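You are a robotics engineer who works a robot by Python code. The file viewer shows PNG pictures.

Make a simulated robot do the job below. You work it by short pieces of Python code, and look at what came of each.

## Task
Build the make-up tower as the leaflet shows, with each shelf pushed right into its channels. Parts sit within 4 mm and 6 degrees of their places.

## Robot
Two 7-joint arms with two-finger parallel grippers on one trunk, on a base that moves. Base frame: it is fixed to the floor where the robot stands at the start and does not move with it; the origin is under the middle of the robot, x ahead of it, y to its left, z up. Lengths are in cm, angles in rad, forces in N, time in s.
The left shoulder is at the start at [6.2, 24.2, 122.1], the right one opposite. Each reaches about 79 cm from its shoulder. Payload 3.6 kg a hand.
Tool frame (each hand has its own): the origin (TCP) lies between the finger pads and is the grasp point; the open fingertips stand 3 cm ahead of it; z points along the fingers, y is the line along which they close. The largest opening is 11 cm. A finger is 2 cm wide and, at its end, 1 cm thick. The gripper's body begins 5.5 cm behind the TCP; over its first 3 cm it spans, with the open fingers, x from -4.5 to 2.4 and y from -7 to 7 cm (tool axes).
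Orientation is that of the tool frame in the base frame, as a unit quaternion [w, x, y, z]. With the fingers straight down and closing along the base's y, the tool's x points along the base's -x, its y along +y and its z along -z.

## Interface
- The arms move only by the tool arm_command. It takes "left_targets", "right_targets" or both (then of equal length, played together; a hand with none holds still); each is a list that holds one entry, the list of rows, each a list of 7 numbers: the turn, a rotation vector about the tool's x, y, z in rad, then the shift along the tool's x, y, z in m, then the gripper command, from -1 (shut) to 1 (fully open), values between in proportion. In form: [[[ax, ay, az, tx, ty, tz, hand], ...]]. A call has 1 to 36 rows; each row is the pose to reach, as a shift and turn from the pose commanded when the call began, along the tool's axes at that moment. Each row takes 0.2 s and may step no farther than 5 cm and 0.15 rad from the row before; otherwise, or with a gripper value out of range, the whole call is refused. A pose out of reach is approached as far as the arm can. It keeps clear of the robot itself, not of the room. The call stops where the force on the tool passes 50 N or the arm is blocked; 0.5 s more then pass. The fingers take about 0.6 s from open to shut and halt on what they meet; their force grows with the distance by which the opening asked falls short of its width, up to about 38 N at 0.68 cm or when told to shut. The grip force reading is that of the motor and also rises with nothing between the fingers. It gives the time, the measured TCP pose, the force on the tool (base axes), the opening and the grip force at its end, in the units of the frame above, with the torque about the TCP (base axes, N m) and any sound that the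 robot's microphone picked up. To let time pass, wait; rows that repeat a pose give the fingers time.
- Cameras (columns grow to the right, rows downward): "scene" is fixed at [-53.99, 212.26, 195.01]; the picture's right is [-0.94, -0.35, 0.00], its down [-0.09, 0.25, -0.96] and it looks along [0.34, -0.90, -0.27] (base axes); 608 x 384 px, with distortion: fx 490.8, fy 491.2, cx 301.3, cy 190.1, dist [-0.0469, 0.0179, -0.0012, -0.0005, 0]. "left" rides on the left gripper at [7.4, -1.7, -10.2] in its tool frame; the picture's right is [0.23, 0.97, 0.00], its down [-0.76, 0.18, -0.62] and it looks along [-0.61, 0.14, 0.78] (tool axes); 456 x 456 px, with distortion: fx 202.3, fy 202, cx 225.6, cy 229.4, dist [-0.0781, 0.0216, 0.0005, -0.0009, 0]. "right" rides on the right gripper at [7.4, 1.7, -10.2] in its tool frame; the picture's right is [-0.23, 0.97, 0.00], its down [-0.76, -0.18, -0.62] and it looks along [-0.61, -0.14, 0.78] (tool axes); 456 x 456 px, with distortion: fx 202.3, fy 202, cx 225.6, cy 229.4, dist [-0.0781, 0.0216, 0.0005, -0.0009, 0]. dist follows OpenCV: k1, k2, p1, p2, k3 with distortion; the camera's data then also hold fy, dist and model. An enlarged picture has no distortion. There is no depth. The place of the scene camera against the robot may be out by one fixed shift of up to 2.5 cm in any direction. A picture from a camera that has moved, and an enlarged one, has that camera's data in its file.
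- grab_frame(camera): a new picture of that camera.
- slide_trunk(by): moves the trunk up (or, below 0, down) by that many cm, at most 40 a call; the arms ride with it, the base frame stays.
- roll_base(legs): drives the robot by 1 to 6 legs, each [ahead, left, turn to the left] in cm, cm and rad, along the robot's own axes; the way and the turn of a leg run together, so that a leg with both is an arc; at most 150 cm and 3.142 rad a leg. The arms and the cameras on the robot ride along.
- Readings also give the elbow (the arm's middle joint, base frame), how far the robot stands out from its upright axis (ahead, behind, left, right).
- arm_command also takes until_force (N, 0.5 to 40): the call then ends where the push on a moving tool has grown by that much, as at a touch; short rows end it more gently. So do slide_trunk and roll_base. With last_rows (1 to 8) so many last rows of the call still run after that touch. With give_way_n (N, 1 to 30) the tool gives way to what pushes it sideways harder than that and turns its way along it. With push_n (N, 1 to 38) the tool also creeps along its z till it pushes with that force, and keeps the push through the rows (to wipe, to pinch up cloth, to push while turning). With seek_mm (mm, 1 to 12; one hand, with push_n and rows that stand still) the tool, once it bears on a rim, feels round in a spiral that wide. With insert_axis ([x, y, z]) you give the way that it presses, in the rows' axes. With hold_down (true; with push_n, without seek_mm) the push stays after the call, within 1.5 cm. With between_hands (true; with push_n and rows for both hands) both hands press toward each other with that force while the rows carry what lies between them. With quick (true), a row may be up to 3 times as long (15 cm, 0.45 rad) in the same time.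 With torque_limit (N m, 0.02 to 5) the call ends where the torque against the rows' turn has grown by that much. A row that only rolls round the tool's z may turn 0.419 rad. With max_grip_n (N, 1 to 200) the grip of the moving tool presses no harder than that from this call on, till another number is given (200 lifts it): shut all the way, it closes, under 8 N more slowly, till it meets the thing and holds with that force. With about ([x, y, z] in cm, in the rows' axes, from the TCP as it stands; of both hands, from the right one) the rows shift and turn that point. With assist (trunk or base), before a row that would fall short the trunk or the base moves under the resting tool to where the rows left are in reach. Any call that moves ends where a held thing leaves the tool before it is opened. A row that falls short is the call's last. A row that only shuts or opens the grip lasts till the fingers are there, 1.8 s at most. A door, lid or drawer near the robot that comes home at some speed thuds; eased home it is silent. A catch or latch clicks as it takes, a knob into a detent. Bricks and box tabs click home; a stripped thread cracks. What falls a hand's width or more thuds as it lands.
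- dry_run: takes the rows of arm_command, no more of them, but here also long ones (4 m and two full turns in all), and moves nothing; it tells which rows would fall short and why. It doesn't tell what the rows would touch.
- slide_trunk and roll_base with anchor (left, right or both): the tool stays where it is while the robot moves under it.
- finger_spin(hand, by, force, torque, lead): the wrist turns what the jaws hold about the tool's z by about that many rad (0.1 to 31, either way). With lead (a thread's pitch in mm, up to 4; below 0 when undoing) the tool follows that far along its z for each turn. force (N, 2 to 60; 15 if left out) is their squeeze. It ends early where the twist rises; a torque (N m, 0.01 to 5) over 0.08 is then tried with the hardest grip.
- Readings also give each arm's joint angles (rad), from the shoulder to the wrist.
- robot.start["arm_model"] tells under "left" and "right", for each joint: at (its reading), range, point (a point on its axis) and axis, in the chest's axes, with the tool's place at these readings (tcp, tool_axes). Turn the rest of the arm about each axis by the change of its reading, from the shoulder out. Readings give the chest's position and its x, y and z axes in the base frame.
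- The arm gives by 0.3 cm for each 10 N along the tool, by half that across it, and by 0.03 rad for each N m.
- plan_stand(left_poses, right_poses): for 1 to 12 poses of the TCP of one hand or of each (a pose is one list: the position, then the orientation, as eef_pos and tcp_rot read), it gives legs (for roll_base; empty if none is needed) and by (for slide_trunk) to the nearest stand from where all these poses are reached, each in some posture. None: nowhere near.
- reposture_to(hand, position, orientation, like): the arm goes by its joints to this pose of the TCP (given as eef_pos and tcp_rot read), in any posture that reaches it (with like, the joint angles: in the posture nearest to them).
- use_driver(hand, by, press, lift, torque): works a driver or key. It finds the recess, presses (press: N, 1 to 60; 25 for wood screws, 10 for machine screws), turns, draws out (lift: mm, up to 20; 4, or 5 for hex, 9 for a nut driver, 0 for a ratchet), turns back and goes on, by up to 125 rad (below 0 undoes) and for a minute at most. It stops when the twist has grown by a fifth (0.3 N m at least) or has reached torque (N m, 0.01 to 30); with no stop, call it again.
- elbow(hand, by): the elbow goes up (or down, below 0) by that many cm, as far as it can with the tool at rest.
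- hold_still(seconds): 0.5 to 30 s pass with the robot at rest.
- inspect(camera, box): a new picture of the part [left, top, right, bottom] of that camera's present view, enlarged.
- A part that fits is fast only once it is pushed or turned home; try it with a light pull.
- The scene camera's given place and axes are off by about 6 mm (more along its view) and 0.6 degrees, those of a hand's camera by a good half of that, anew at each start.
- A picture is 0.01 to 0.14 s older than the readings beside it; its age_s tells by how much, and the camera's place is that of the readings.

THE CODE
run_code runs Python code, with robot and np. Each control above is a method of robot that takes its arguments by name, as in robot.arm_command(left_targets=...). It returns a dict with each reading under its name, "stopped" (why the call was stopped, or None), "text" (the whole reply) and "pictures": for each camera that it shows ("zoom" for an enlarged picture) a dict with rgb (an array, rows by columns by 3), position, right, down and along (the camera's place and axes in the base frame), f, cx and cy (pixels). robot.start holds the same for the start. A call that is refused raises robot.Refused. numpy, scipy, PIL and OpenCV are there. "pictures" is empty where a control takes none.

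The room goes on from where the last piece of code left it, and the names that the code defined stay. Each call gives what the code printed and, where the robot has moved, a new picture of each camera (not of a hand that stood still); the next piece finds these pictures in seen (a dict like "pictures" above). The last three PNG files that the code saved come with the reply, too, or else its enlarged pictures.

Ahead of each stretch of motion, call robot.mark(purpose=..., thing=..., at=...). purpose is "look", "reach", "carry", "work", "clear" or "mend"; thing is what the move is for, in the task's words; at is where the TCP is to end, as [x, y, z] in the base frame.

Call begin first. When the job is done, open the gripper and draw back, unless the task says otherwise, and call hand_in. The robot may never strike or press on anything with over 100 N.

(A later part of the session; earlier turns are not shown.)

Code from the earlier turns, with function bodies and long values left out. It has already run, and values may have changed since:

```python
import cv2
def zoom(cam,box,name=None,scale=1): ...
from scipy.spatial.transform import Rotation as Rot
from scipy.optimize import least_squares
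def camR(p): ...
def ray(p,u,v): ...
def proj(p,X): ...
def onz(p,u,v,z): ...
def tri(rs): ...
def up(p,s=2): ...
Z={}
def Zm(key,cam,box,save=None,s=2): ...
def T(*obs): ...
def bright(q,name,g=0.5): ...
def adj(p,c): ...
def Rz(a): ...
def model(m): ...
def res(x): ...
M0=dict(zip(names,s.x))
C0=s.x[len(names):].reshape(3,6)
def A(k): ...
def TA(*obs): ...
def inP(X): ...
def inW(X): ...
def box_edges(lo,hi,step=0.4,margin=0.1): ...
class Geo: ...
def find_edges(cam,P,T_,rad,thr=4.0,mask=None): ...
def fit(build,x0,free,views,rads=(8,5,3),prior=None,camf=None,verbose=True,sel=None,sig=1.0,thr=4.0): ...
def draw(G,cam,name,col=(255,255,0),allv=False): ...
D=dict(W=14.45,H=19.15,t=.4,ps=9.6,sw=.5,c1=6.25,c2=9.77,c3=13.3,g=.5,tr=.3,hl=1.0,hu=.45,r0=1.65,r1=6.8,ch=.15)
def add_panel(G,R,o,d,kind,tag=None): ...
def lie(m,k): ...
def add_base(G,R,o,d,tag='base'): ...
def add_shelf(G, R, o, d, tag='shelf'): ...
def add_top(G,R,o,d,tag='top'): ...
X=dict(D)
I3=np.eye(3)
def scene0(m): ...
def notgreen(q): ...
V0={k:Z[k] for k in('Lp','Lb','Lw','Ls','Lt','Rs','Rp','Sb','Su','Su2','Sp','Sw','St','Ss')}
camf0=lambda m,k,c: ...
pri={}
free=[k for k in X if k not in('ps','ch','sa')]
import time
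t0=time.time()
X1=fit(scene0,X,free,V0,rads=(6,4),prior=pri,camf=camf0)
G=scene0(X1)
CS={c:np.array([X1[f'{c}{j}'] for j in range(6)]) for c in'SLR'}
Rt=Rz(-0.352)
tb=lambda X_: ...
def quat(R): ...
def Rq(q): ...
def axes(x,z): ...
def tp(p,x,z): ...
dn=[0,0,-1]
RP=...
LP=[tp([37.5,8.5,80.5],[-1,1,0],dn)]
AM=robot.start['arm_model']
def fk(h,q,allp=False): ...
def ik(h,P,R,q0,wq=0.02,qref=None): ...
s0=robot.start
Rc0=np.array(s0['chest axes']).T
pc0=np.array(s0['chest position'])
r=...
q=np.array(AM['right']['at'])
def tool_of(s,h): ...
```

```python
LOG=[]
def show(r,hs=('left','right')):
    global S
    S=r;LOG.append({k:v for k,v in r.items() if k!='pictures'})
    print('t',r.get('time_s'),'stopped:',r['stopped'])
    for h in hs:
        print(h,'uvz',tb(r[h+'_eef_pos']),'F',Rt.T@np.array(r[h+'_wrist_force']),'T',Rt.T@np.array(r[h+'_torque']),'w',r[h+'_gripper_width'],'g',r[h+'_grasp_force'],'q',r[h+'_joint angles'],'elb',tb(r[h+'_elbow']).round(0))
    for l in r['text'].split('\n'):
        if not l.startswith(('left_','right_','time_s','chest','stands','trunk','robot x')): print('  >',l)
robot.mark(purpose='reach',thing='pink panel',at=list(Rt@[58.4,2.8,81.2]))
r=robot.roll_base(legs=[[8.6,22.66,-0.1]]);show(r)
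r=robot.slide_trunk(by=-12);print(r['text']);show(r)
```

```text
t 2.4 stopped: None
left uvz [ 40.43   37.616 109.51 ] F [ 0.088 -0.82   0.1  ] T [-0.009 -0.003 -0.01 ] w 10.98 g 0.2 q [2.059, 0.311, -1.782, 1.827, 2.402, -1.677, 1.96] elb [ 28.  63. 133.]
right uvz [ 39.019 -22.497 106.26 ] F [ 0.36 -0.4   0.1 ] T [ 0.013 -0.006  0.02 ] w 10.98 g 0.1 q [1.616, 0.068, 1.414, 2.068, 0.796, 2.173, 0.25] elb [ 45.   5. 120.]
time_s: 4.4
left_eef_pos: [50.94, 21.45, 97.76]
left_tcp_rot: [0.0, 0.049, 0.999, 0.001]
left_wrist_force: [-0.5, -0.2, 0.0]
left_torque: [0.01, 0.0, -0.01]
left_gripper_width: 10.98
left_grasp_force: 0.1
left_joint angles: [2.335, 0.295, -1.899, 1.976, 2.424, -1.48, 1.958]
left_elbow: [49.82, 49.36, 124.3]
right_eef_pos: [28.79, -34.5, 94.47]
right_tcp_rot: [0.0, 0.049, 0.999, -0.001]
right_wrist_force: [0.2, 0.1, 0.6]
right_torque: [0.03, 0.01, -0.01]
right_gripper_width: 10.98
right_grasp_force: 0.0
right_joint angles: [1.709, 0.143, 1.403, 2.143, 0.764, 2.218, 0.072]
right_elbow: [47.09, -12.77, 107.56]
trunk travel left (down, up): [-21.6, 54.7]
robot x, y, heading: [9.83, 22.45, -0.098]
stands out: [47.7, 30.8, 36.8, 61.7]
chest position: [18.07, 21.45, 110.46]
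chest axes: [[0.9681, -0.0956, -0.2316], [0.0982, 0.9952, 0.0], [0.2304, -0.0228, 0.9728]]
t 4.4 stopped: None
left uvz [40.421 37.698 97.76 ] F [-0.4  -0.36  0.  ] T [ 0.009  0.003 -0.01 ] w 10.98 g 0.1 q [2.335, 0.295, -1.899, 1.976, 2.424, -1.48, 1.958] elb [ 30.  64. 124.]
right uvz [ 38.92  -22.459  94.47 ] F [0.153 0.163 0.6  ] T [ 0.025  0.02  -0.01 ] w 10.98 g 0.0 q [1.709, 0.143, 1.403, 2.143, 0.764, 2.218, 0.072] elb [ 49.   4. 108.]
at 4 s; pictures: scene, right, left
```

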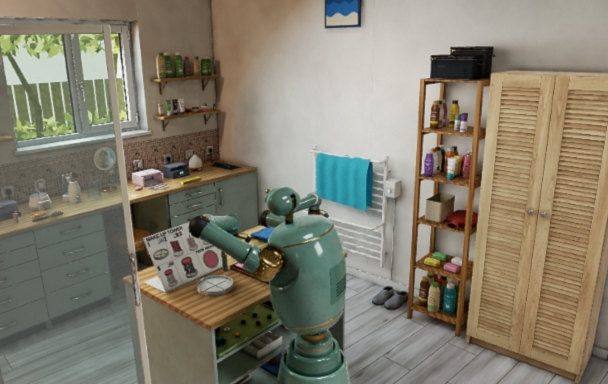

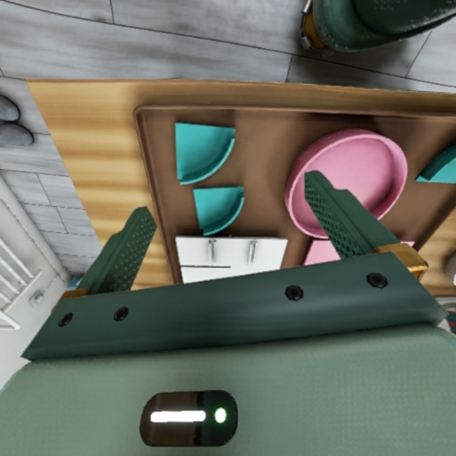

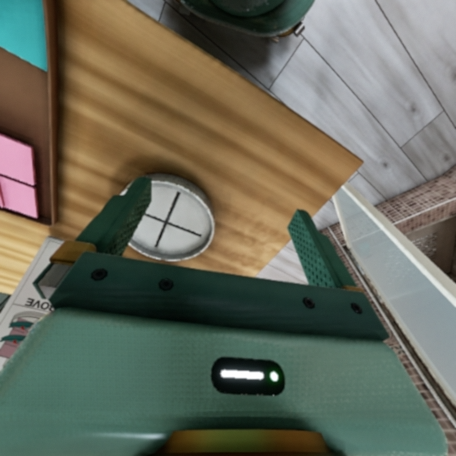

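```python
for s_,pics in((s0,s0['pictures']),(S,seen)):
    for h in('left','right'):
        R,p=tool_of(s_,h);c=pics[h];print(h,R.T@(c['position']-p),Rot.from_matrix(R.T@camR(c)).as_rotvec())
_cache={}
DK={'panel':('W','H','t','ps','sw','c1','c2','c3','g','tr','hl','hu','r0','r1'),'base':('sl','bs','bh','br','bt'),'shelf':('se','sr','sh','st','sa','sp'),'top':('tR','tt')}
def part(kind,m):
    key=(kind,)+tuple(m[k] for k in DK['panel' if kind in('pink','white') else kind])
    if key not in _cache:
        if len(_cache)>400:_cache.clear()
        G=Geo();o=np.zeros(3)
        if kind in('pink','white'): add_panel(G,I3,o,m,kind)
        else: {'base':add_base,'shelf':add_shelf,'top':add_top}[kind](G,I3,o,m)
        _cache[key]=(*G.arr(),G.B,G.tag)
    return _cache[key]
class Scn(Geo):
    def __init__(s): s.P=[];s.T=[];s.tag=[];s.items=[];s.extra=[]
    def add(s,kind,m,R,o,pre=''):
        P,T_,B,tag=part(kind,m);s.P.append(P@R.T+o);s.T.append(T_@R.T);s.items.append((B,R,np.array(o,float)));s.tag+=tag if not pre else [pre+t for t in tag];return s
    @property
    def B(s): return [(R@r,R@o_+o,lo,hi) for B,R,o in s.items for r,o_,lo,hi in B]+s.extra
def gripper_boxes(R,p,w):
    B=[(R,p,np.array([-2.5,-6.0,-14]),np.array([2.5,6.0,-5.3])),(R,p,np.array([-4.6,-3.5,-24]),np.array([3,3.5,-12]))]
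    for sg in(-1,1):
        for hx,th,z0,z1 in((1.15,1.25,0,3.1),(1.4,1.9,-5.5,0.6)):
            a,b=sorted([sg*(w/2-.12),sg*(w/2+th)]);B.append((R,p,np.array([-hx,a,z0]),np.array([hx,b,z1])))
    return B
def camadj(m,k,c):
    n=k[0];v=np.array([m[f'{n}{j}'] for j in range(6)])
    if k[0]=='S': return adj(c,v)
    Rc=camR(c);e=c.get('grp')
    w=np.r_[Rc@v[:3],Rc@v[3:]]
    if e and e+'0' in m: w=w+[m[f'{e}{j}'] for j in range(6)]
    return adj(c,w)
def snap(key,cam,box,save=None,grp=None,st=None):
    q=Zm(key,cam,box,save);st=st or S
    q['grp']=grp;q['occ']=sum([gripper_boxes(*tool_of(st,h),st[h+'_gripper_width']) for h in('left','right')],[])
    return q
_vis0=Geo.visible
def _vis(s,cam,eps=0.03):
    G=Geo();G.P=s.P;G.T=s.T;G.B=list(s.B)+list(cam.get('occ',[]));return _vis0(G,cam,eps)
Scn.visible=_vis
def scene1(m):
    G=Scn()
    G.add('pink',m,*lie(m,'p'));G.add('white',m,*lie(m,'w'));G.add('base',m,Rz(m['ba']),np.array([m['bx'],m['by'],m['bz']]))
    for i in'123': G.add('shelf',m,Rz(m[f's{i}a']),np.array([m[f's{i}x'],m[f's{i}y'],m['sz']]),i)
    G.add('top',m,I3,np.array([m['tx'],m['ty'],m['tz']]))
    return G
X2=dict(X1)
for n,k in(('L','Lp'),('R','Rs')):
    Rc=camR(Z[k]);v=np.r_[Rc.T@CS[n][:3],Rc.T@CS[n][3:]]
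    for j in range(6): X2[f'{n}{j}']=v[j]
for k in V0:
    V0[k]['grp']=None if k[0]=='S' else 'n0'+k[0]
snap('R1a','right',[165,110,305,285],grp='n1R');snap('R1b','right',[275,110,456,275],grp='n1R')
snap('L1a','left',[110,160,230,275],grp='n1L');snap('L1b','left',[0,0,120,230],grp='n1L')
G=scene1(X2)
for k,n in(('R1a','a.png'),('R1b','b.png'),('L1a','c.png')): draw(G,camadj(X2,k,Z[k]),n)
```

```text
left [  7.5    -1.66  -10.087] [-0.569 -0.45   1.287]
right [  7.4    1.63 -10.23] [-0.476 -0.603  1.723]
left [  7.228  -1.695 -10.123] [-0.568 -0.451  1.286]
right [  7.389   1.765 -10.124] [-0.48  -0.6    1.722]
at 4 s; pictures: a.png, b.png, c.png
```

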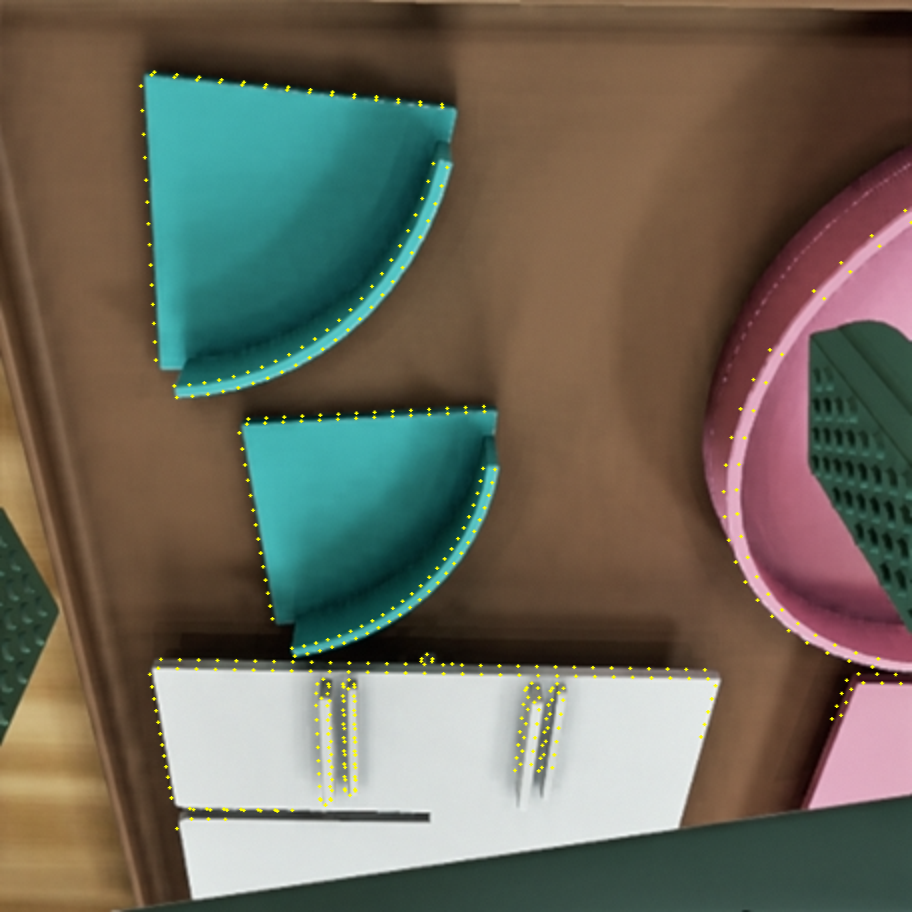

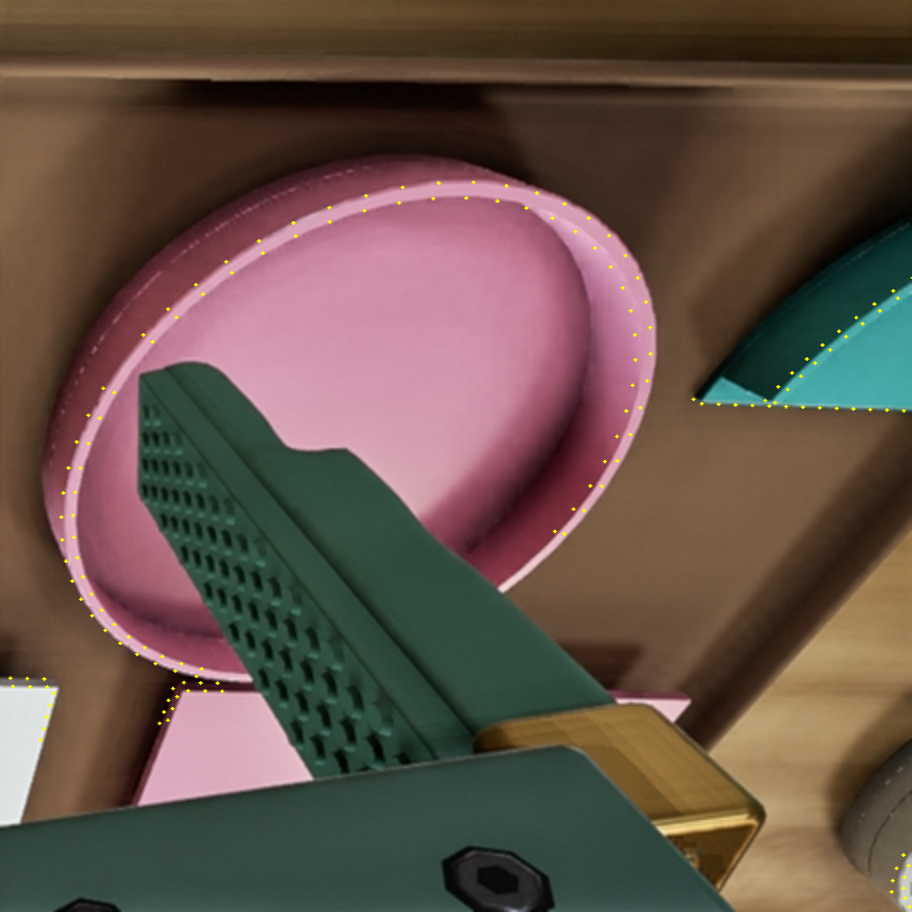

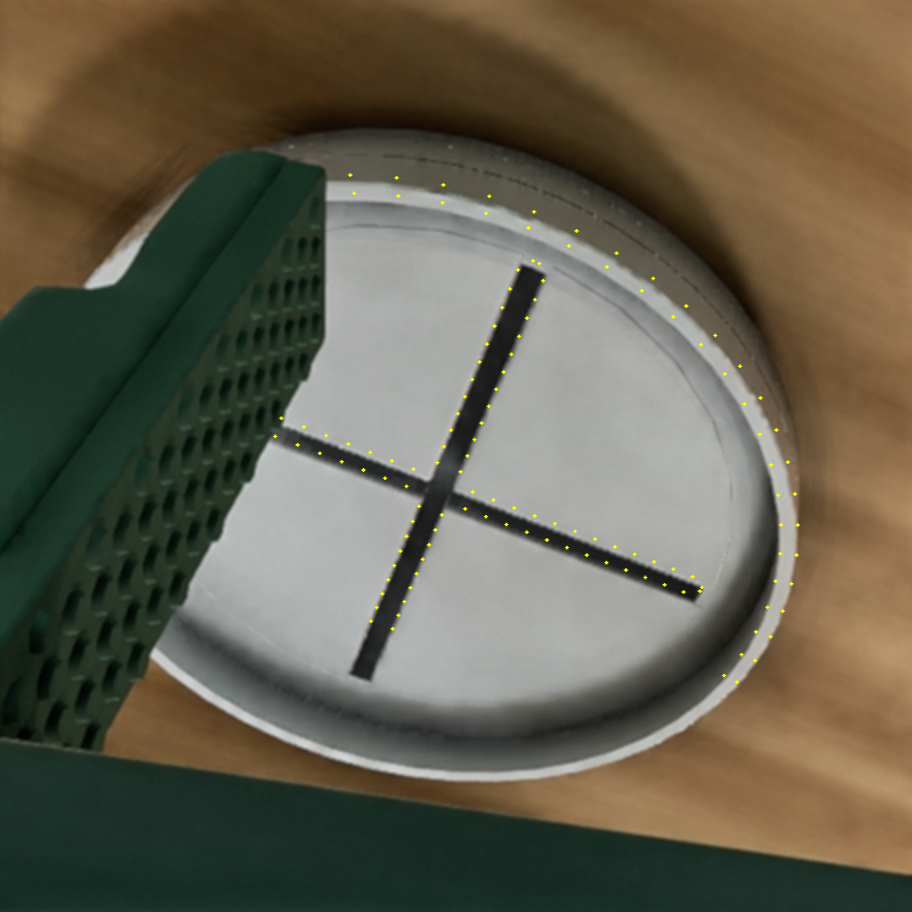

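```python
def gripper_boxes(R,p,w):
    B=[(R,p,np.array([-2.4,-5.8,-14]),np.array([2.45,5.8,-5.9])),(R,p,np.array([-4.6,-3.5,-24]),np.array([3,3.5,-12]))]
    for sg in(-1,1):
        for hx,th,z0,z1 in((1.15,1.25,0,3.1),(1.4,1.9,-6,0.6)):
            a,b=sorted([sg*(w/2-.12),sg*(w/2+th)]);B.append((R,p,np.array([-hx,a,z0]),np.array([hx,b,z1])))
    return B
snap('R1a','right',[165,110,305,285],grp='n1R');snap('R1b','right',[275,110,456,275],grp='n1R')
snap('L1a','left',[110,160,230,275],grp='n1L');snap('L1b','left',[0,0,120,230],grp='n1L')
X2b=dict(X2);pri={}
for j in range(3):
    pri[f'S{j}']=(0,1.0);pri[f'S{j+3}']=(0,.004)
    for cn in'LR': pri[f'{cn}{j}']=(0,.12);pri[f'{cn}{j+3}']=(0,.002)
for g in('n0L','n0R','n1L','n1R'):
    for j in range(6): X2b[f'{g}{j}']=0.;pri[f'{g}{j}']=(0,.02 if j<3 else .0004)
V1=dict(V0);V1.update({k:Z[k] for k in('R1a','R1b','L1a','L1b')})
free=[k for k in X2b if k not in('ps','ch','sa')]
t0=time.time();X3=fit(scene1,X2b,free,V1,rads=(10,6,4),prior=pri,camf=camadj);print(time.time()-t0)
def fingers(R,p,w):
    G=Geo()
    for sg in(-1,1):
        G.line(R,p,[-1,sg*w/2,3],[1,sg*w/2,3],8)
        for x in(-1,1): G.line(R,p,[x,sg*w/2,3],[x,sg*w/2,-2],12)
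        G.line(R,p,[1,sg*w/2,3],[1,sg*(w/2+1),3],5)
    return G
snap('R1f','right',[285,155,365,255],grp='n1R');snap('R1g','right',[85,195,175,290],grp='n1R')
R,p=tool_of(S,'right')
draw(fingers(R,p,10.98),camadj(X3,'R',Z['R1f']),'a.png',allv=True);draw(fingers(R,p,10.98),camadj(X3,'R',Z['R1g']),'b.png',allv=True);
```

```text
W=14.5009(0.015) H=19.1079(0.018) t=0.4653(0.002) sw=0.5731(0.006) c1=6.2647(0.007) c2=9.7821(0.010) c3=13.3069(0.013) g=0.4934(0.005) tr=0.3697(0.003) hl=0.9544(0.003) hu=0.4606(0.003) r0=1.6815(0.005) r1=6.9047(0.008) px=55.3073(0.082) py=-27.7018(0.080) pz=78.2584(0.092) pa=-0.3530(0.001) wx=47.0080(0.085) wy=-49.9627(0.084) wz=78.2513(0.092) wa=-0.3550(0.001) bx=67.3142(0.088) by=12.3142(0.088) bz=77.4529(0.092) ba=-0.3534(0.001) sl=7.2992(0.011) bs=0.5934(0.005) bh=1.4075(0.004) br=9.2474(0.009) bt=0.4161(0.004) se=0.3372(0.016) sr=7.8573(0.021) sh=1.8225(0.007) st=0.3325(0.003) sp=-0.0000(0.007) sz=76.9188(0.092) s1x=45.4124(0.083) s1y=-1.9268(0.083) s1a=2.7765(0.001) s2x=33.5549(0.084) s2y=-41.2749(0.083) s2a=-0.2723(0.001) s3x=24.4109(0.086) s3y=-39.5878(0.085) s3a=-0.4313(0.001) tx=39.9497(0.082) ty=-20.5654(0.081) tz=79.5622(0.091) tR=8.0216(0.008) tt=0.3565(0.003) S0=-0.6541(0.241) S1=1.3560(0.251) S2=0.4280(0.123) S3=0.0126(0.000) S4=-0.0078(0.000) S5=-0.0122(0.001) L0=-0.0690(0.087) L1=0.0544(0.086) L2=-0.5868(0.086) L3=0.0004(0.001) L4=0.0043(0.001) L5=0.0037(0.001) R0=0.1033(0.087) R1=-0.0434(0.087) R2=0.5954(0.085) R3=0.0021(0.000) R4=-0.0067(0.001) R5=0.0033(0.001) n0L0=0.0254(0.017) n0L1=-0.0286(0.017) n0L2=0.0471(0.016) n0L3=0.0003(0.000) n0L4=-0.0003(0.000) n0L5=0.0001(0.000) n0R0=0.0021(0.017) n0R1=0.0389(0.018) n0R2=-0.0086(0.017) n0R3=0.0007(0.000) n0R4=0.0002(0.000) n0R5=0.0003(0.000) n1L0=-0.0312(0.017) n1L1=0.0279(0.017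) n1L2=-0.0333(0.016) n1L3=-0.0001(0.000) n1L4=0.0004(0.000) n1L5=-0.0001(0.000) n1R0=0.0040(0.017) n1R1=-0.0388(0.017) n1R2=-0.0052(0.017) n1R3=-0.0008(0.000) n1R4=-0.0001(0.000) n1R5=-0.0006(0.000)
{'Lp': (368, 0.31), 'Lb': (224, 0.28), 'Lw': (265, 0.36), 'Ls': (104, 0.32), 'Lt': (184, 0.42), 'Rs': (432, 0.24), 'Rp': (354, 0.24), 'Sb': (210, 0.55), 'Su': (333, 0.48), 'Su2': (451, 0.46), 'Sp': (485, 0.33), 'Sw': (635, 0.31), 'St': (392, 0.49), 'Ss': (96, 0.58), 'R1a': (549, 0.26), 'R1b': (177, 0.26), 'L1a': (153, 0.39), 'L1b': (255, 0.33)}
54.564154386520386
at 4 s; pictures: a.png, b.png
```

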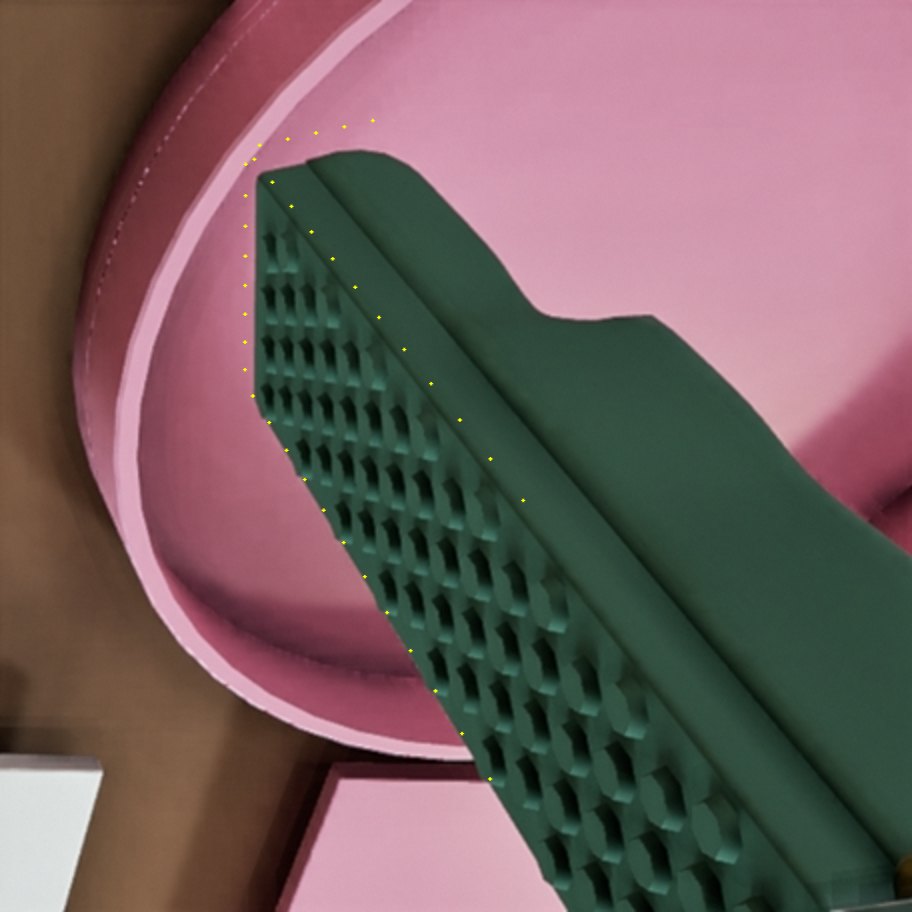

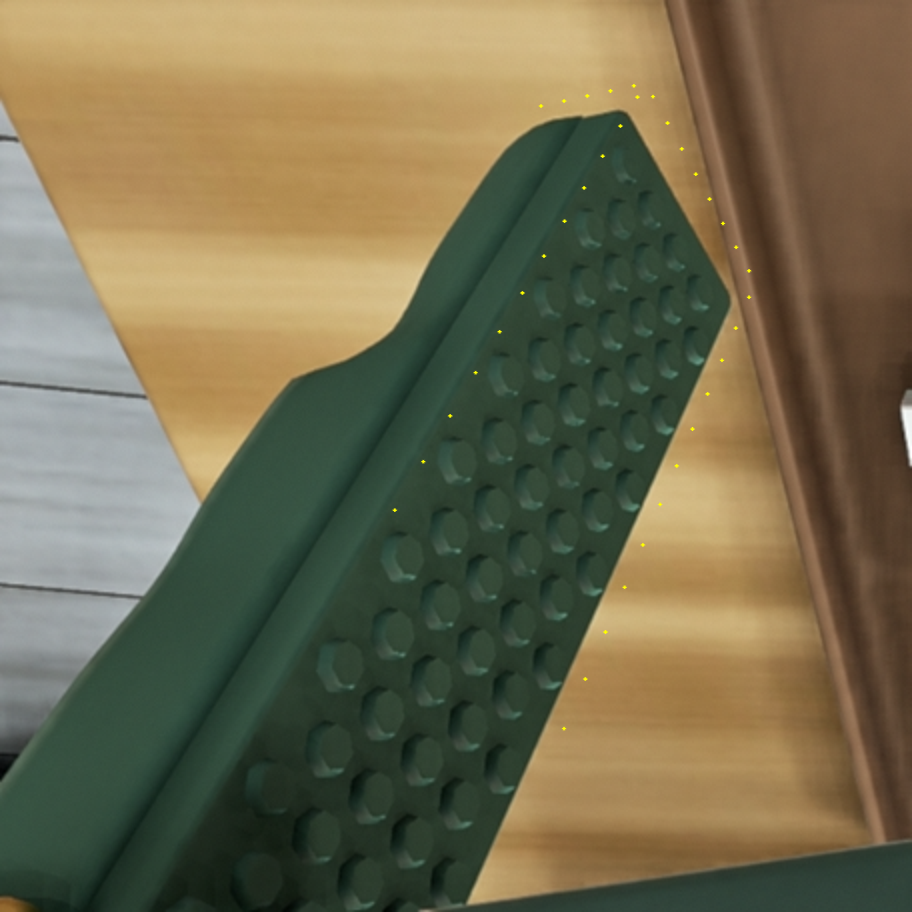

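```python
MR={'left':Rot.from_rotvec([-0.5685,-0.4505,1.2865]).as_matrix(),'right':Rot.from_rotvec([-0.478,-0.6015,1.7225]).as_matrix()}
print(MR['left'].T,MR['right'].T,sep='\n')
Ml=MR['left'].copy();Mr=MR['right'].copy()
F_=np.diag([1,-1,1.]);Mm=F_@Mr@np.diag([-1,1,1.])
Ml=Rot.from_matrix([Ml,Mm]).mean().as_matrix();Ml[2,0]=0;Ml=Rot.from_matrix(Ml).as_matrix()
MR={'left':Ml,'right':F_@Ml@np.diag([-1,1,1.])}
MP={'left':np.array([7.39,-1.69,-10.17]),'right':np.array([7.39,1.69,-10.17])}
def tool_cam(c,h):
    R=Rot.from_matrix(camR(c)).as_matrix()@MR[h].T;return R,np.array(c['position'])-R@MP[h]
snap('L1f','left',[85,165,165,265],grp='n1L');snap('L1g','left',[275,195,360,290],grp='n1L')
def toolview(k,h):
    q=dict(Z[k]);q['position']=MP[h];q['right'],q['down'],q['along']=MR[h].T;q['grp']=None;q['occ']=[];return q
VF={'Rf':toolview('R1f','right'),'Rg':toolview('R1g','right'),'Lf':toolview('L1f','left'),'Lg':toolview('L1g','left')}
def fing(m,w=10.98):
    G=Geo();o=np.zeros(3)
    for sg in(-1,1):
        y=sg*(w/2+m['fy']);fw=m['fw'];fz=m['fz']
        G.line(I3,o,[-fw*.85,y,fz],[fw*.85,y,fz],12,'tip')
        G.line(I3,o,[-fw-m['ft']*.2,y,fz-.2],[-fw-m['ft']*2.7,y,fz-2.7],12,'far')
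        G.line(I3,o,[fw,y+sg*.08,fz],[fw,y+sg*.3,fz],4,'top')
    return G
XF=dict(X3);XF.update(fy=0.05,fw=.97,fz=2.9,ft=0.0)
pf={k:(X3[k],.1 if int(k[1])<3 else .0003) for k in[c+str(j) for c in'LR' for j in range(6)]}
XF=fit(fing,XF,list(pf)+['fy','fw','fz','ft'],VF,rads=(25,14,6,4),prior=pf,camf=camadj,thr=3)
draw(fing(XF),camadj(XF,'R',VF['Rf']),'a.png',allv=True);draw(fing(XF),camadj(XF,'L',VF['Lf']),'b.png',allv=True);draw(fing(XF),camadj(XF,'L',VF['Lg']),'c.png',allv=True);
```

```text
[[ 0.228  0.974 -0.   ]
 [-0.761  0.178 -0.624]
 [-0.608  0.142  0.781]]
[[-0.226  0.974 -0.   ]
 [-0.762 -0.177 -0.623]
 [-0.606 -0.141  0.783]]
L0=-0.1027(0.005) L1=-0.0932(0.071) L2=-0.4437(0.073) L3=0.0004(0.000) L4=0.0043(0.000) L5=0.0033(0.000) R0=0.1292(0.005) R1=0.0938(0.070) R2=0.4440(0.068) R3=0.0021(0.000) R4=-0.0066(0.000) R5=0.0032(0.000) fy=0.0074(0.051) fw=0.8037(0.008) fz=2.6829(0.139) ft=-0.0015(0.004)
{'Rf': (27, 0.34), 'Rg': (22, 0.24), 'Lf': (28, 0.5), 'Lg': (23, 0.36)}
at 4 s; pictures: a.png, b.png, c.png
```

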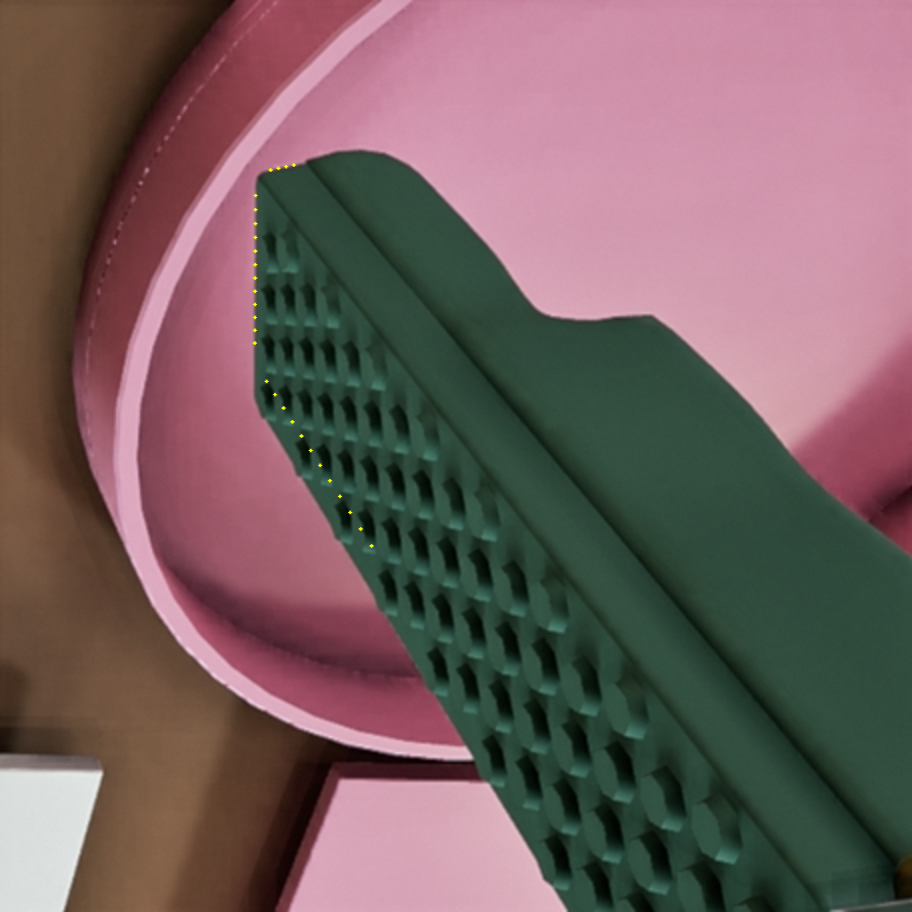

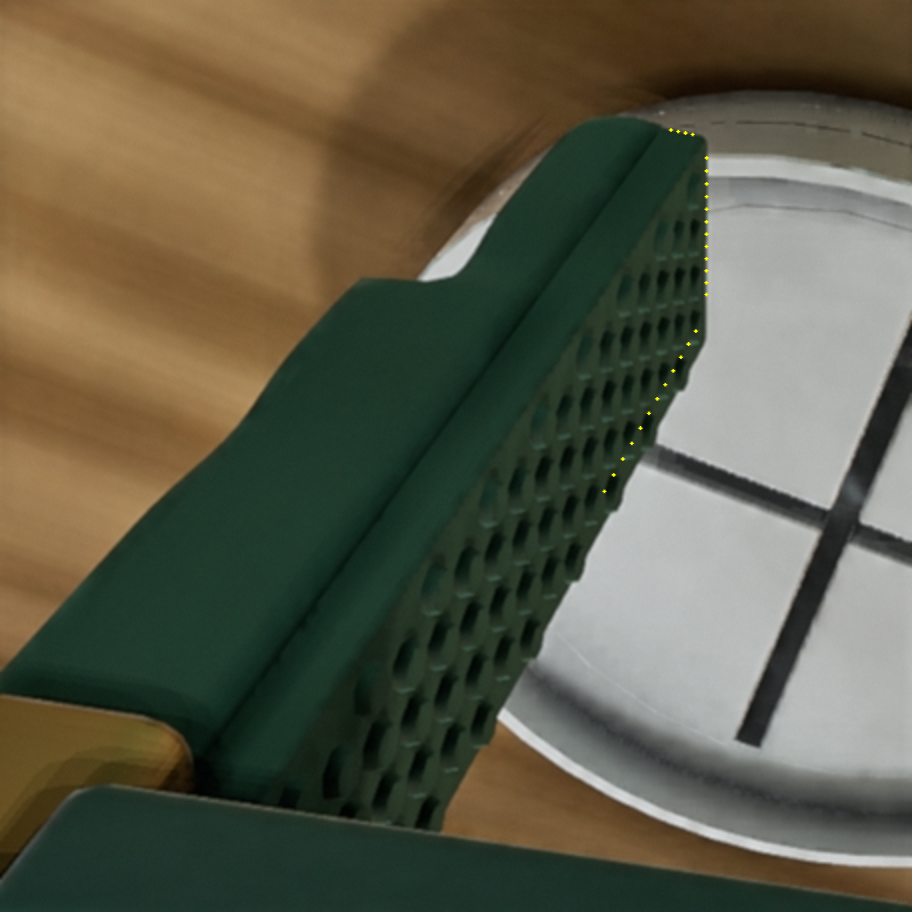

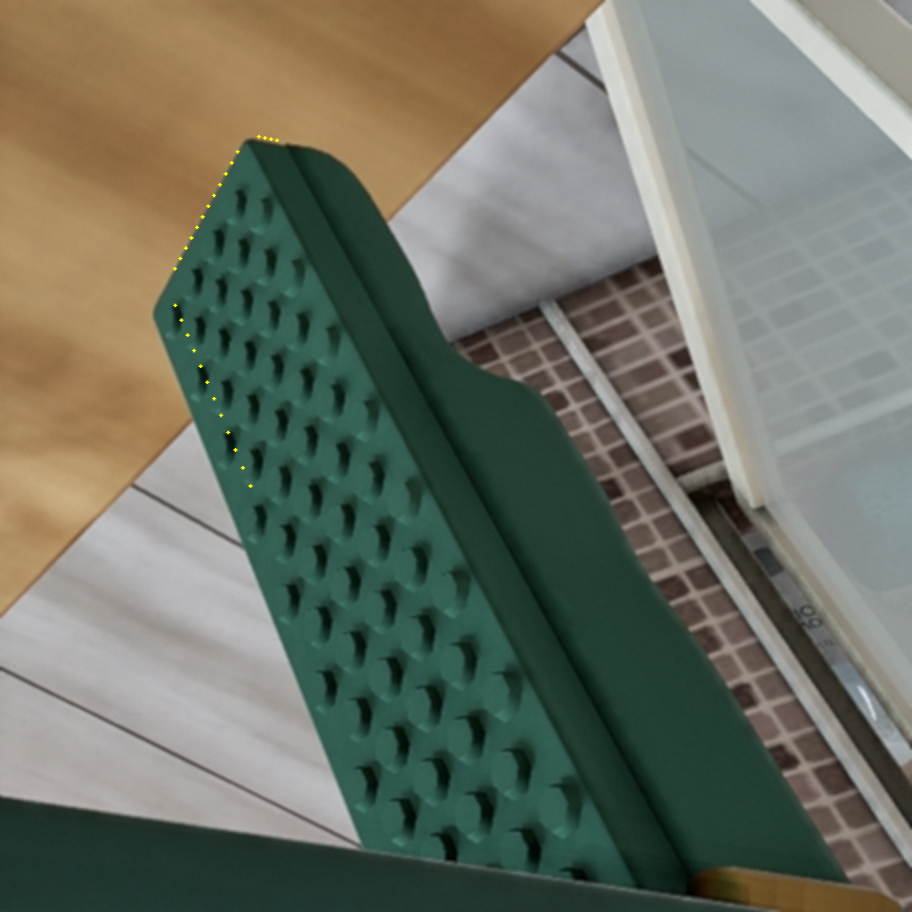

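```python
fc=[('Rf',1,(257,174),(255,408)),('Rg',-1,(625,109),(732,300)),('Lf',-1,(707,137),(707,341)),('Lg',1,(246,138),(152,315))]
fn=list(pf)+['fy','fw','fz']
def rf(x):
    mm=dict(X3);mm.update(zip(fn,x));r=[]
    for k,sg,a,b in fc:
        y=sg*(5.49+mm['fy']);r+=list((proj(camadj(mm,k,VF[k]),[[mm['fw'],y,mm['fz']],[-mm['fw'],y,mm['fz']]])-[a,b]).ravel()/2)
    r+=[(mm[k]-mu)/s_ for k,(mu,s_) in pf.items()]
    r+=[(mm['fz']-3)/.1,(mm['fy']-.05)/.1]
    return r
s=least_squares(rf,[X3[k] for k in pf]+[.05,1,3]);print(dict(zip(fn,s.x.round(4))),s.fun.round(1))
XF=dict(X3);XF.update(zip(fn,s.x))
```

```text
{'L0': np.float64(-0.0716), 'L1': np.float64(-0.2555), 'L2': np.float64(-0.6418), 'L3': np.float64(0.0004), 'L4': np.float64(0.0043), 'L5': np.float64(0.0035), 'R0': np.float64(0.2262), 'R1': np.float64(-0.1528), 'R2': np.float64(0.6082), 'R3': np.float64(0.0021), 'R4': np.float64(-0.0066), 'R5': np.float64(0.0031), 'fy': np.float64(0.0693), 'fw': np.float64(0.9696), 'fz': np.float64(2.7716)} [-0.5 -0.9 -0.2 -3.6 -0.1  1.8  1.1  2.6 -0.1  0.7 -0.4  1.9  0.5 -1.6  0.  -1.6 -0.  -3.1 -0.6  0.2  0.1 -0.6  1.2 -1.1  0.1 -0.   0.2 -1.  -2.3  0.2]
at 4 s; pictures: none, as the robot has not moved
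```

```python
from scipy.spatial.transform import Slerp
Rt=Rz(-0.3535)
def wb(p): return Rt@np.array(p,float)
def meas(st,h):
    R,p=tool_of(st,h);c=(st.get('pictures') or {}).get(h)
    if c is not None: return tool_cam(c,h)
    return R,p
def cam_now(h): return robot.grab_frame(camera=h)['pictures'][h]
CMD={h:tool_cam(seen[h],h) for h in('left','right')};GR={'left':1.,'right':1.}
gw=lambda w: float(np.clip(w/5.5-1,-1,1))
def path(h,wps,n,blend=4.0,ease=True,start=None):
    R0,p0=start or CMD[h];Rs=[R0]+[w[0] for w in wps];ps=np.array([p0]+[w[1] for w in wps]);gs=np.array([GR[h]]+[w[2] for w in wps])
    rr=Rot.from_matrix(np.array(Rs));da=(rr[:-1].inv()*rr[1:]).magnitude()
    ds=np.maximum(np.linalg.norm(np.diff(ps,axis=0),axis=1),33*da)+1e-3;s=np.r_[0,np.cumsum(ds)];L=s[-1]
    t=np.arange(1,n+1)/n
    if ease:
        a=min(.5,max(.15,3/n));tt=np.linspace(0,1,1001);v=np.minimum(1,np.minimum(tt,1-tt)/a+.12);c=np.cumsum(v);c=(c-c[0])/(c[-1]-c[0]);t=np.interp(t,tt,c)
    sl=Slerp(s,rr);out=[]
    for si in t*L:
        b=min(blend,si,L-si);u=np.clip(si+np.linspace(-b,b,9),0,L)
        p=np.array([np.interp(u,s,ps[:,i]).mean() for i in range(3)]);out.append((sl(u).mean().as_matrix(),p,float(np.interp(si,s,gs))))
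    return out,L
def rows_of(h,poses,start=None):
    R0,p0=start or CMD[h]
    return [[*Rot.from_matrix(R0.T@R).as_rotvec(),*(R0.T@(p-p0)/100),float(g)] for R,p,g in poses]
def plan(speed=3.2,n=None,blend=4.0,ease=True,**hands):
    if n is None:
        L=max(path(h,w,2)[1] for h,w in hands.items());n=int(np.clip(np.ceil(L/speed+(2.5 if ease else 0)),1,36))
    return {h:path(h,w,n,blend,ease)[0] for h,w in hands.items()}
def run(pl,quiet=False,**kw):
    r=robot.arm_command(**{h+'_targets':[[[float(x) for x in row] for row in rows_of(h,ps)]] for h,ps in pl.items()},**kw)
    special=r['stopped'] or any(k in kw for k in('push_n','give_way_n','seek_mm','assist'))
    for h,ps in pl.items():
        GR[h]=ps[-1][2];Rm,pm=meas(r,h)
        if special: CMD[h]=(Rm,pm)
        else:
            CMD[h]=(ps[-1][0],ps[-1][1]);print(h,'meas-cmd',tb(pm-CMD[h][1]),tb(Rot.from_matrix(Rm@CMD[h][0].T).as_rotvec()),'reading-cam',tb(np.array(r[h+'_eef_pos'])-pm))
    show(r,tuple(pl));return r
def dry(**hands):
    r=robot.dry_run(**{h+'_targets':[[[float(x) for x in row] for row in rows_of(h,w)]] for h,w in hands.items()});print(r['text']);return r
def TP(p,x,z,g): return (Rt@axes(x,z),wb(p),g)
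def dirv(deg): a=np.radians(deg);return np.array([np.cos(a),np.sin(a),0])
M=dict(X3);M['sp']=0.33
for k in pf: M[k]=0.5*(X3[k]+XF[k])
Rp,op=lie(M,'p');Rw,ow=lie(M,'w');ob=np.array([M['bx'],M['by'],M['bz']]);Rb=Rz(M['ba']-np.pi/2)  # tower frame
print(tb(op),tb(ow),tb(ob))
Gp=(axes([-1,0,0],[0,1,0]),np.array([-3.2,-M['t']/2-3.0,M['c2']]))   # tool in pink frame
def tool_for(Ro,oo,Gr,g,d=(0,0,0)): return (Ro@Gr[0],oo+Ro@Gr[1]+wb(d),g)
pre=tool_for(Rp,op,Gp,gw(3.4),(0,0,2.2));pre2=tool_for(Rp,op,Gp,gw(3.4),(0,0,7))
Lobs=TP([50,58,100],dirv(111),dirv(111)*-np.sin(.35)+[0,0,-np.cos(.35)],1)
dry(right=[pre2,pre],left=[Lobs,Lobs])
seat=ob+[0,0,-.8]
up1=tool_for(Rp,op,Gp,-1,(0,0,13))
dry(right=[pre2,pre,up1,tool_for(Rb,seat,Gp,-1,(0,0,8)),tool_for(Rb,seat,Gp,-1)],left=[Lobs]*5)
```

```text
[61.477 -6.842 78.026] [ 61.398 -30.6    78.019] [58.889 34.856 77.453]
every row is in reach
right hand would fall short: row 4, 5 (row 4: joint 2, 3 at its end (1 is at the shoulder); short by 28.4 cm and 1.676 rad; another posture of the arm reaches the last pose; with assist the robot looks for a place from which the rows are in reach)
at 4 s; pictures: scene
```

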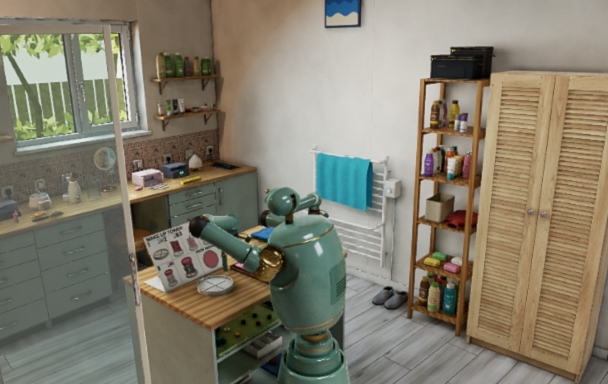

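```python
CH=(np.array(S['chest axes']).T,np.array(S['chest position']))
def ikw(h,R,p,q0,fix=None):
    Rc,pc=CH;P=Rc.T@(p-pc);Rr=Rc.T@R;q=np.array(q0,float)
    for it in range(80):
        pp,r,pts,axs=fk(h,q,True)
        e=np.r_[(P-pp)/30,Rot.from_matrix(Rr@r.T).as_rotvec()]
        if np.linalg.norm(e)<2e-4: break
        J=np.vstack([np.cross(axs,pp-pts).T/30,axs.T])
        if fix is not None: J[:,fix]=0
        dq=J.T@np.linalg.solve(J@J.T+1e-4*np.eye(6),e);dq*=min(1,0.4/np.abs(dq).max());q=q+dq
    q=(q+np.pi)%(2*np.pi)-np.pi
    return q,np.linalg.norm(e)
def links(h,q):
    pp,r,pts,_=fk(h,q,True);Rc,pc=CH;return pts@Rc.T+pc,Rc@pp+pc,Rc@r
def manifold(h,R,p,j3s=(-2.3,-1.9,-1.5,-1.1,-.7,-.3,.1,.5)):
    rg=np.array(AM[h]['range'])
    for j3 in j3s:
        for q0 in([1.2,.4,j3,1.3,.5,1.2,0],[1.2,.4,j3,1.3,2.4,-1.2,1.5],[.5,.4,j3,1.3,-1,1.2,0]):
            q,e=ikw(h,R,p,q0,fix=2)
            if e<1e-3 and q[3]>0 and -1.2<q[0]<3 and abs(q[1])<1.6: break
        else: print('  ',j3,'none');continue
        if q[5]<0: q[4]+=np.pi;q[5]*=-1;q[6]+=np.pi;q=(q+np.pi)%(2*np.pi)-np.pi
        print('  ',q.round(2),'elb',tb(links(h,q)[0][3]).round(0),'OK' if np.all((q>rg[:,0])&(q<rg[:,1])) else 'lim')
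Gw=(axes([0,-1,0],[-1,0,0]),np.array([M['t']/2+3.0,-3.6,M['c3']]))
KP={'pinkpick':tool_for(Rp,op,Gp,0),'pinkplace':tool_for(Rb,seat,Gp,0),'whitepick':tool_for(Rw,ow,Gw,0),'whitehigh':tool_for(Rb,seat,Gw,0,(0,0,21)),'whiteplace':tool_for(Rb,seat,Gw,0),
'lowshelf':TP([52.6,28.5,83.8],[-1,1,0],[1,1,0],0),'s3pick':TP([42.1,-23.9,80.5],dirv(130),dn,0),'midplace':TP([53.5,40.3,90.5],dirv(225),dn,0),'upplace':TP([53.5,29.4,93.5],dirv(315),dn,0)}
print('shoulders',tb(links('right',S['right_joint angles'])[0][1]),tb(links('left',S['left_joint angles'])[0][1]))
for k,(R,p,_) in KP.items(): print(k,tb(p));manifold('right',R,p)
```

```text
shoulders [ 17.453   3.488 110.03 ] [  5.252  50.264 110.03 ]
pinkpick [58.272  2.938 81.258]
   [ 2.11  1.01 -2.3   1.8  -1.16  1.27 -1.82] elb [ 41. -16. 114.] OK
   [ 1.82  1.1  -1.9   1.8  -2.07  1.5  -2.61] elb [ 40. -18. 109.] OK
   [ 1.51  1.11 -1.5   1.8  -2.26  1.69 -2.71] elb [ 39. -18. 105.] OK
   [ 1.2   1.07 -1.1   1.8  -2.46  1.9  -2.84] elb [ 38. -18. 101.] OK
   [ 0.92  0.96 -0.7   1.8  -2.77  2.18 -3.06] elb [ 37. -17.  96.] lim
   [ 0.72  0.71 -0.3   1.8  -1.15  2.68 -1.34] elb [ 36. -12.  90.] OK
   0.1 none
   0.5 none
pinkplace [55.656 38.055 86.435]
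   [ 1.72 -0.16 -2.3   1.6   2.33  2.56 -0.25] elb [ 45.  18. 105.] OK
   [ 1.38  0.04 -1.9   1.6   1.81  2.51 -0.67] elb [44. 12. 96.] OK
   [ 1.03  0.09 -1.5   1.6   1.62  2.15 -0.75] elb [39.  9. 88.] OK
   [ 0.68 -0.01 -1.1   1.6   1.5   1.7  -0.75] elb [31. 10. 82.] OK
   [ 0.35 -0.27 -0.7   1.6   1.33  1.15 -0.67] elb [20. 15. 81.] OK
   [ 0.09 -0.7  -0.3   1.6   0.87  0.55 -0.3 ] elb [12. 23. 87.] lim
   [ 0.02 -1.12  0.1   1.6  -0.62  0.39  0.92] elb [10. 31. 96.] lim
   [ 0.21 -1.32  0.5   1.6  -1.24  0.59  1.26] elb [ 12.  33. 101.] lim
whitepick [ 57.817 -17.288  81.251]
   [ 2.17  1.43 -2.3   1.58 -1.93  1.42  3.11] elb [ 32. -24. 111.] lim
   [ 1.82  1.46 -1.9   1.58 -1.14  1.49 -2.33] elb [ 31. -25. 109.] OK
   [ 1.46  1.46 -1.5   1.58 -1.16  1.55 -2.31] elb [ 31. -25. 108.] OK
   [ 1.1   1.45 -1.1   1.58 -1.17  1.6  -2.29] elb [ 31. -25. 107.] OK
   [ 0.76  1.41 -0.7   1.58 -1.2   1.69 -2.26] elb [ 30. -25. 105.] OK
   [ 0.48  1.31 -0.3   1.58 -1.24  1.86 -2.21] elb [ 30. -24. 102.] OK
   [ 0.41  1.    0.1   1.58 -3.    2.32  2.5 ] elb [ 30. -21.  94.] lim
   0.5 none
whitehigh [ 55.289  31.623 110.96 ]
   [ 2.38  0.79 -2.3   1.93  0.9   0.63  2.14] elb [ 43. -11. 121.] OK
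   [ 2.09  0.91 -1.9   1.93  0.45  0.42  2.58] elb [ 43. -13. 115.] OK
   [ 1.77  0.93 -1.5   1.93 -0.24  0.37 -3.08] elb [ 44. -14. 110.] lim
   [ 1.46  0.88 -1.1   1.93 -0.66  0.49 -2.33] elb [ 43. -13. 104.] OK
   [ 1.18  0.72 -0.7   1.93 -1.01  0.75 -1.97] elb [ 43. -10.  97.] OK
   [ 0.97  0.4  -0.3   1.93 -1.86  1.22 -2.39] elb [41. -2. 90.] OK
   [ 0.92 -0.1   0.1   1.93 -2.46  1.91 -2.73] elb [38. 12. 88.] OK
   [ 1.06 -0.53  0.5   1.93 -1.07  2.68 -1.2 ] elb [35. 23. 93.] lim
whiteplace [55.289 31.623 89.96 ]
   [ 1.83  0.69 -2.3   1.71  0.85  0.87  1.64] elb [ 47.  -8. 109.] OK
   [ 1.56  0.8  -1.9   1.71  0.51  0.65  1.96] elb [ 45. -11. 104.] OK
   [ 1.28  0.83 -1.5   1.71  0.02  0.54  2.39] elb [ 42. -12.  99.] OK
   [ 0.99  0.77 -1.1   1.71 -0.59  0.58  2.85] elb [ 39. -11.  93.] OK
   [ 0.74  0.62 -0.7   1.71 -1.17  0.79 -3.12] elb [36. -9. 88.] lim
   [ 0.56  0.33 -0.3   1.71 -1.06  1.18 -2.4 ] elb [32. -2. 83.] OK
   [ 0.52 -0.08  0.1   1.71 -1.21  1.74 -2.19] elb [28.  9. 81.] OK
   [ 0.64 -0.45  0.5   1.71 -1.23  2.32 -2.  ] elb [28. 19. 85.] lim
lowshelf [52.6 28.5 83.8]
   [ 1.56  0.64 -2.3   2.06  1.79  1.5   0.21] elb [ 46.  -6. 102.] OK
   [ 1.25  0.78 -1.9   2.06  1.82  1.2   0.13] elb [ 42. -11.  96.] OK
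   [ 0.91  0.81 -1.5   2.06  1.87  0.94  0.04] elb [ 37. -13.  92.] OK
   [ 0.58  0.74 -1.1   2.06  1.97  0.68 -0.1 ] elb [ 32. -13.  87.] OK
   [ 0.28  0.55 -0.7   2.06  2.33  0.38 -0.52] elb [ 25. -10.  83.] OK
   [ 0.05  0.15 -0.3   2.06 -2.53  0.37 -2.26] elb [15. -1. 79.] OK
   [-0.01 -0.43  0.1   2.06 -1.86  0.96 -2.66] elb [10. 15. 82.] lim
   [ 0.15 -0.85  0.5   2.06 -1.79  1.44 -2.8 ] elb [12. 25. 88.] lim
s3pick [ 42.1 -23.9  80.5]
   -2.3 none
   -1.9 none
   -1.5 none
   -1.1 none
   -0.7 none
   -0.3 none
   0.1 none
   0.5 none
midplace [53.5 40.3 90.5]
   [ 2.26 -0.11 -2.3   1.29 -1.17  1.25 -3.01] elb [ 44.  16. 122.] lim
   [ 2.01  0.04 -1.9   1.29 -1.74  1.59 -2.96] elb [ 47.  13. 116.] OK
   [ 1.74  0.07 -1.5   1.29 -2.3   1.98 -3.11] elb [ 48.  12. 108.] lim
   [ 1.48  0.   -1.1   1.29 -2.98  2.44  2.8 ] elb [ 46.  14. 101.] lim
   -0.7 none
   -0.3 none
   0.1 none
   [ 1.16 -0.97  0.5   1.29  3.07  2.5  -2.72] elb [ 27.  32. 101.] lim
upplace [53.5 29.4 93.5]
   [ 2.4   0.23 -2.3   1.68 -1.29  1.22  1.76] elb [ 44.   5. 126.] OK
   [ 2.11  0.39 -1.9   1.68 -1.78  1.6   1.77] elb [ 48.   2. 118.] OK
   [ 1.81  0.43 -1.5   1.68 -2.23  2.01  1.62] elb [ 49.   1. 110.] OK
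   [ 1.51  0.35 -1.1   1.68 -2.85  2.55  1.23] elb [ 48.   3. 102.] OK
   -0.7 none
   -0.3 none
   0.1 none
   [ 1.12 -0.94  0.5   1.68  0.62  2.89 -0.72] elb [ 28.  31. 100.] lim
at 4 s; pictures: none, as the robot has not moved
```

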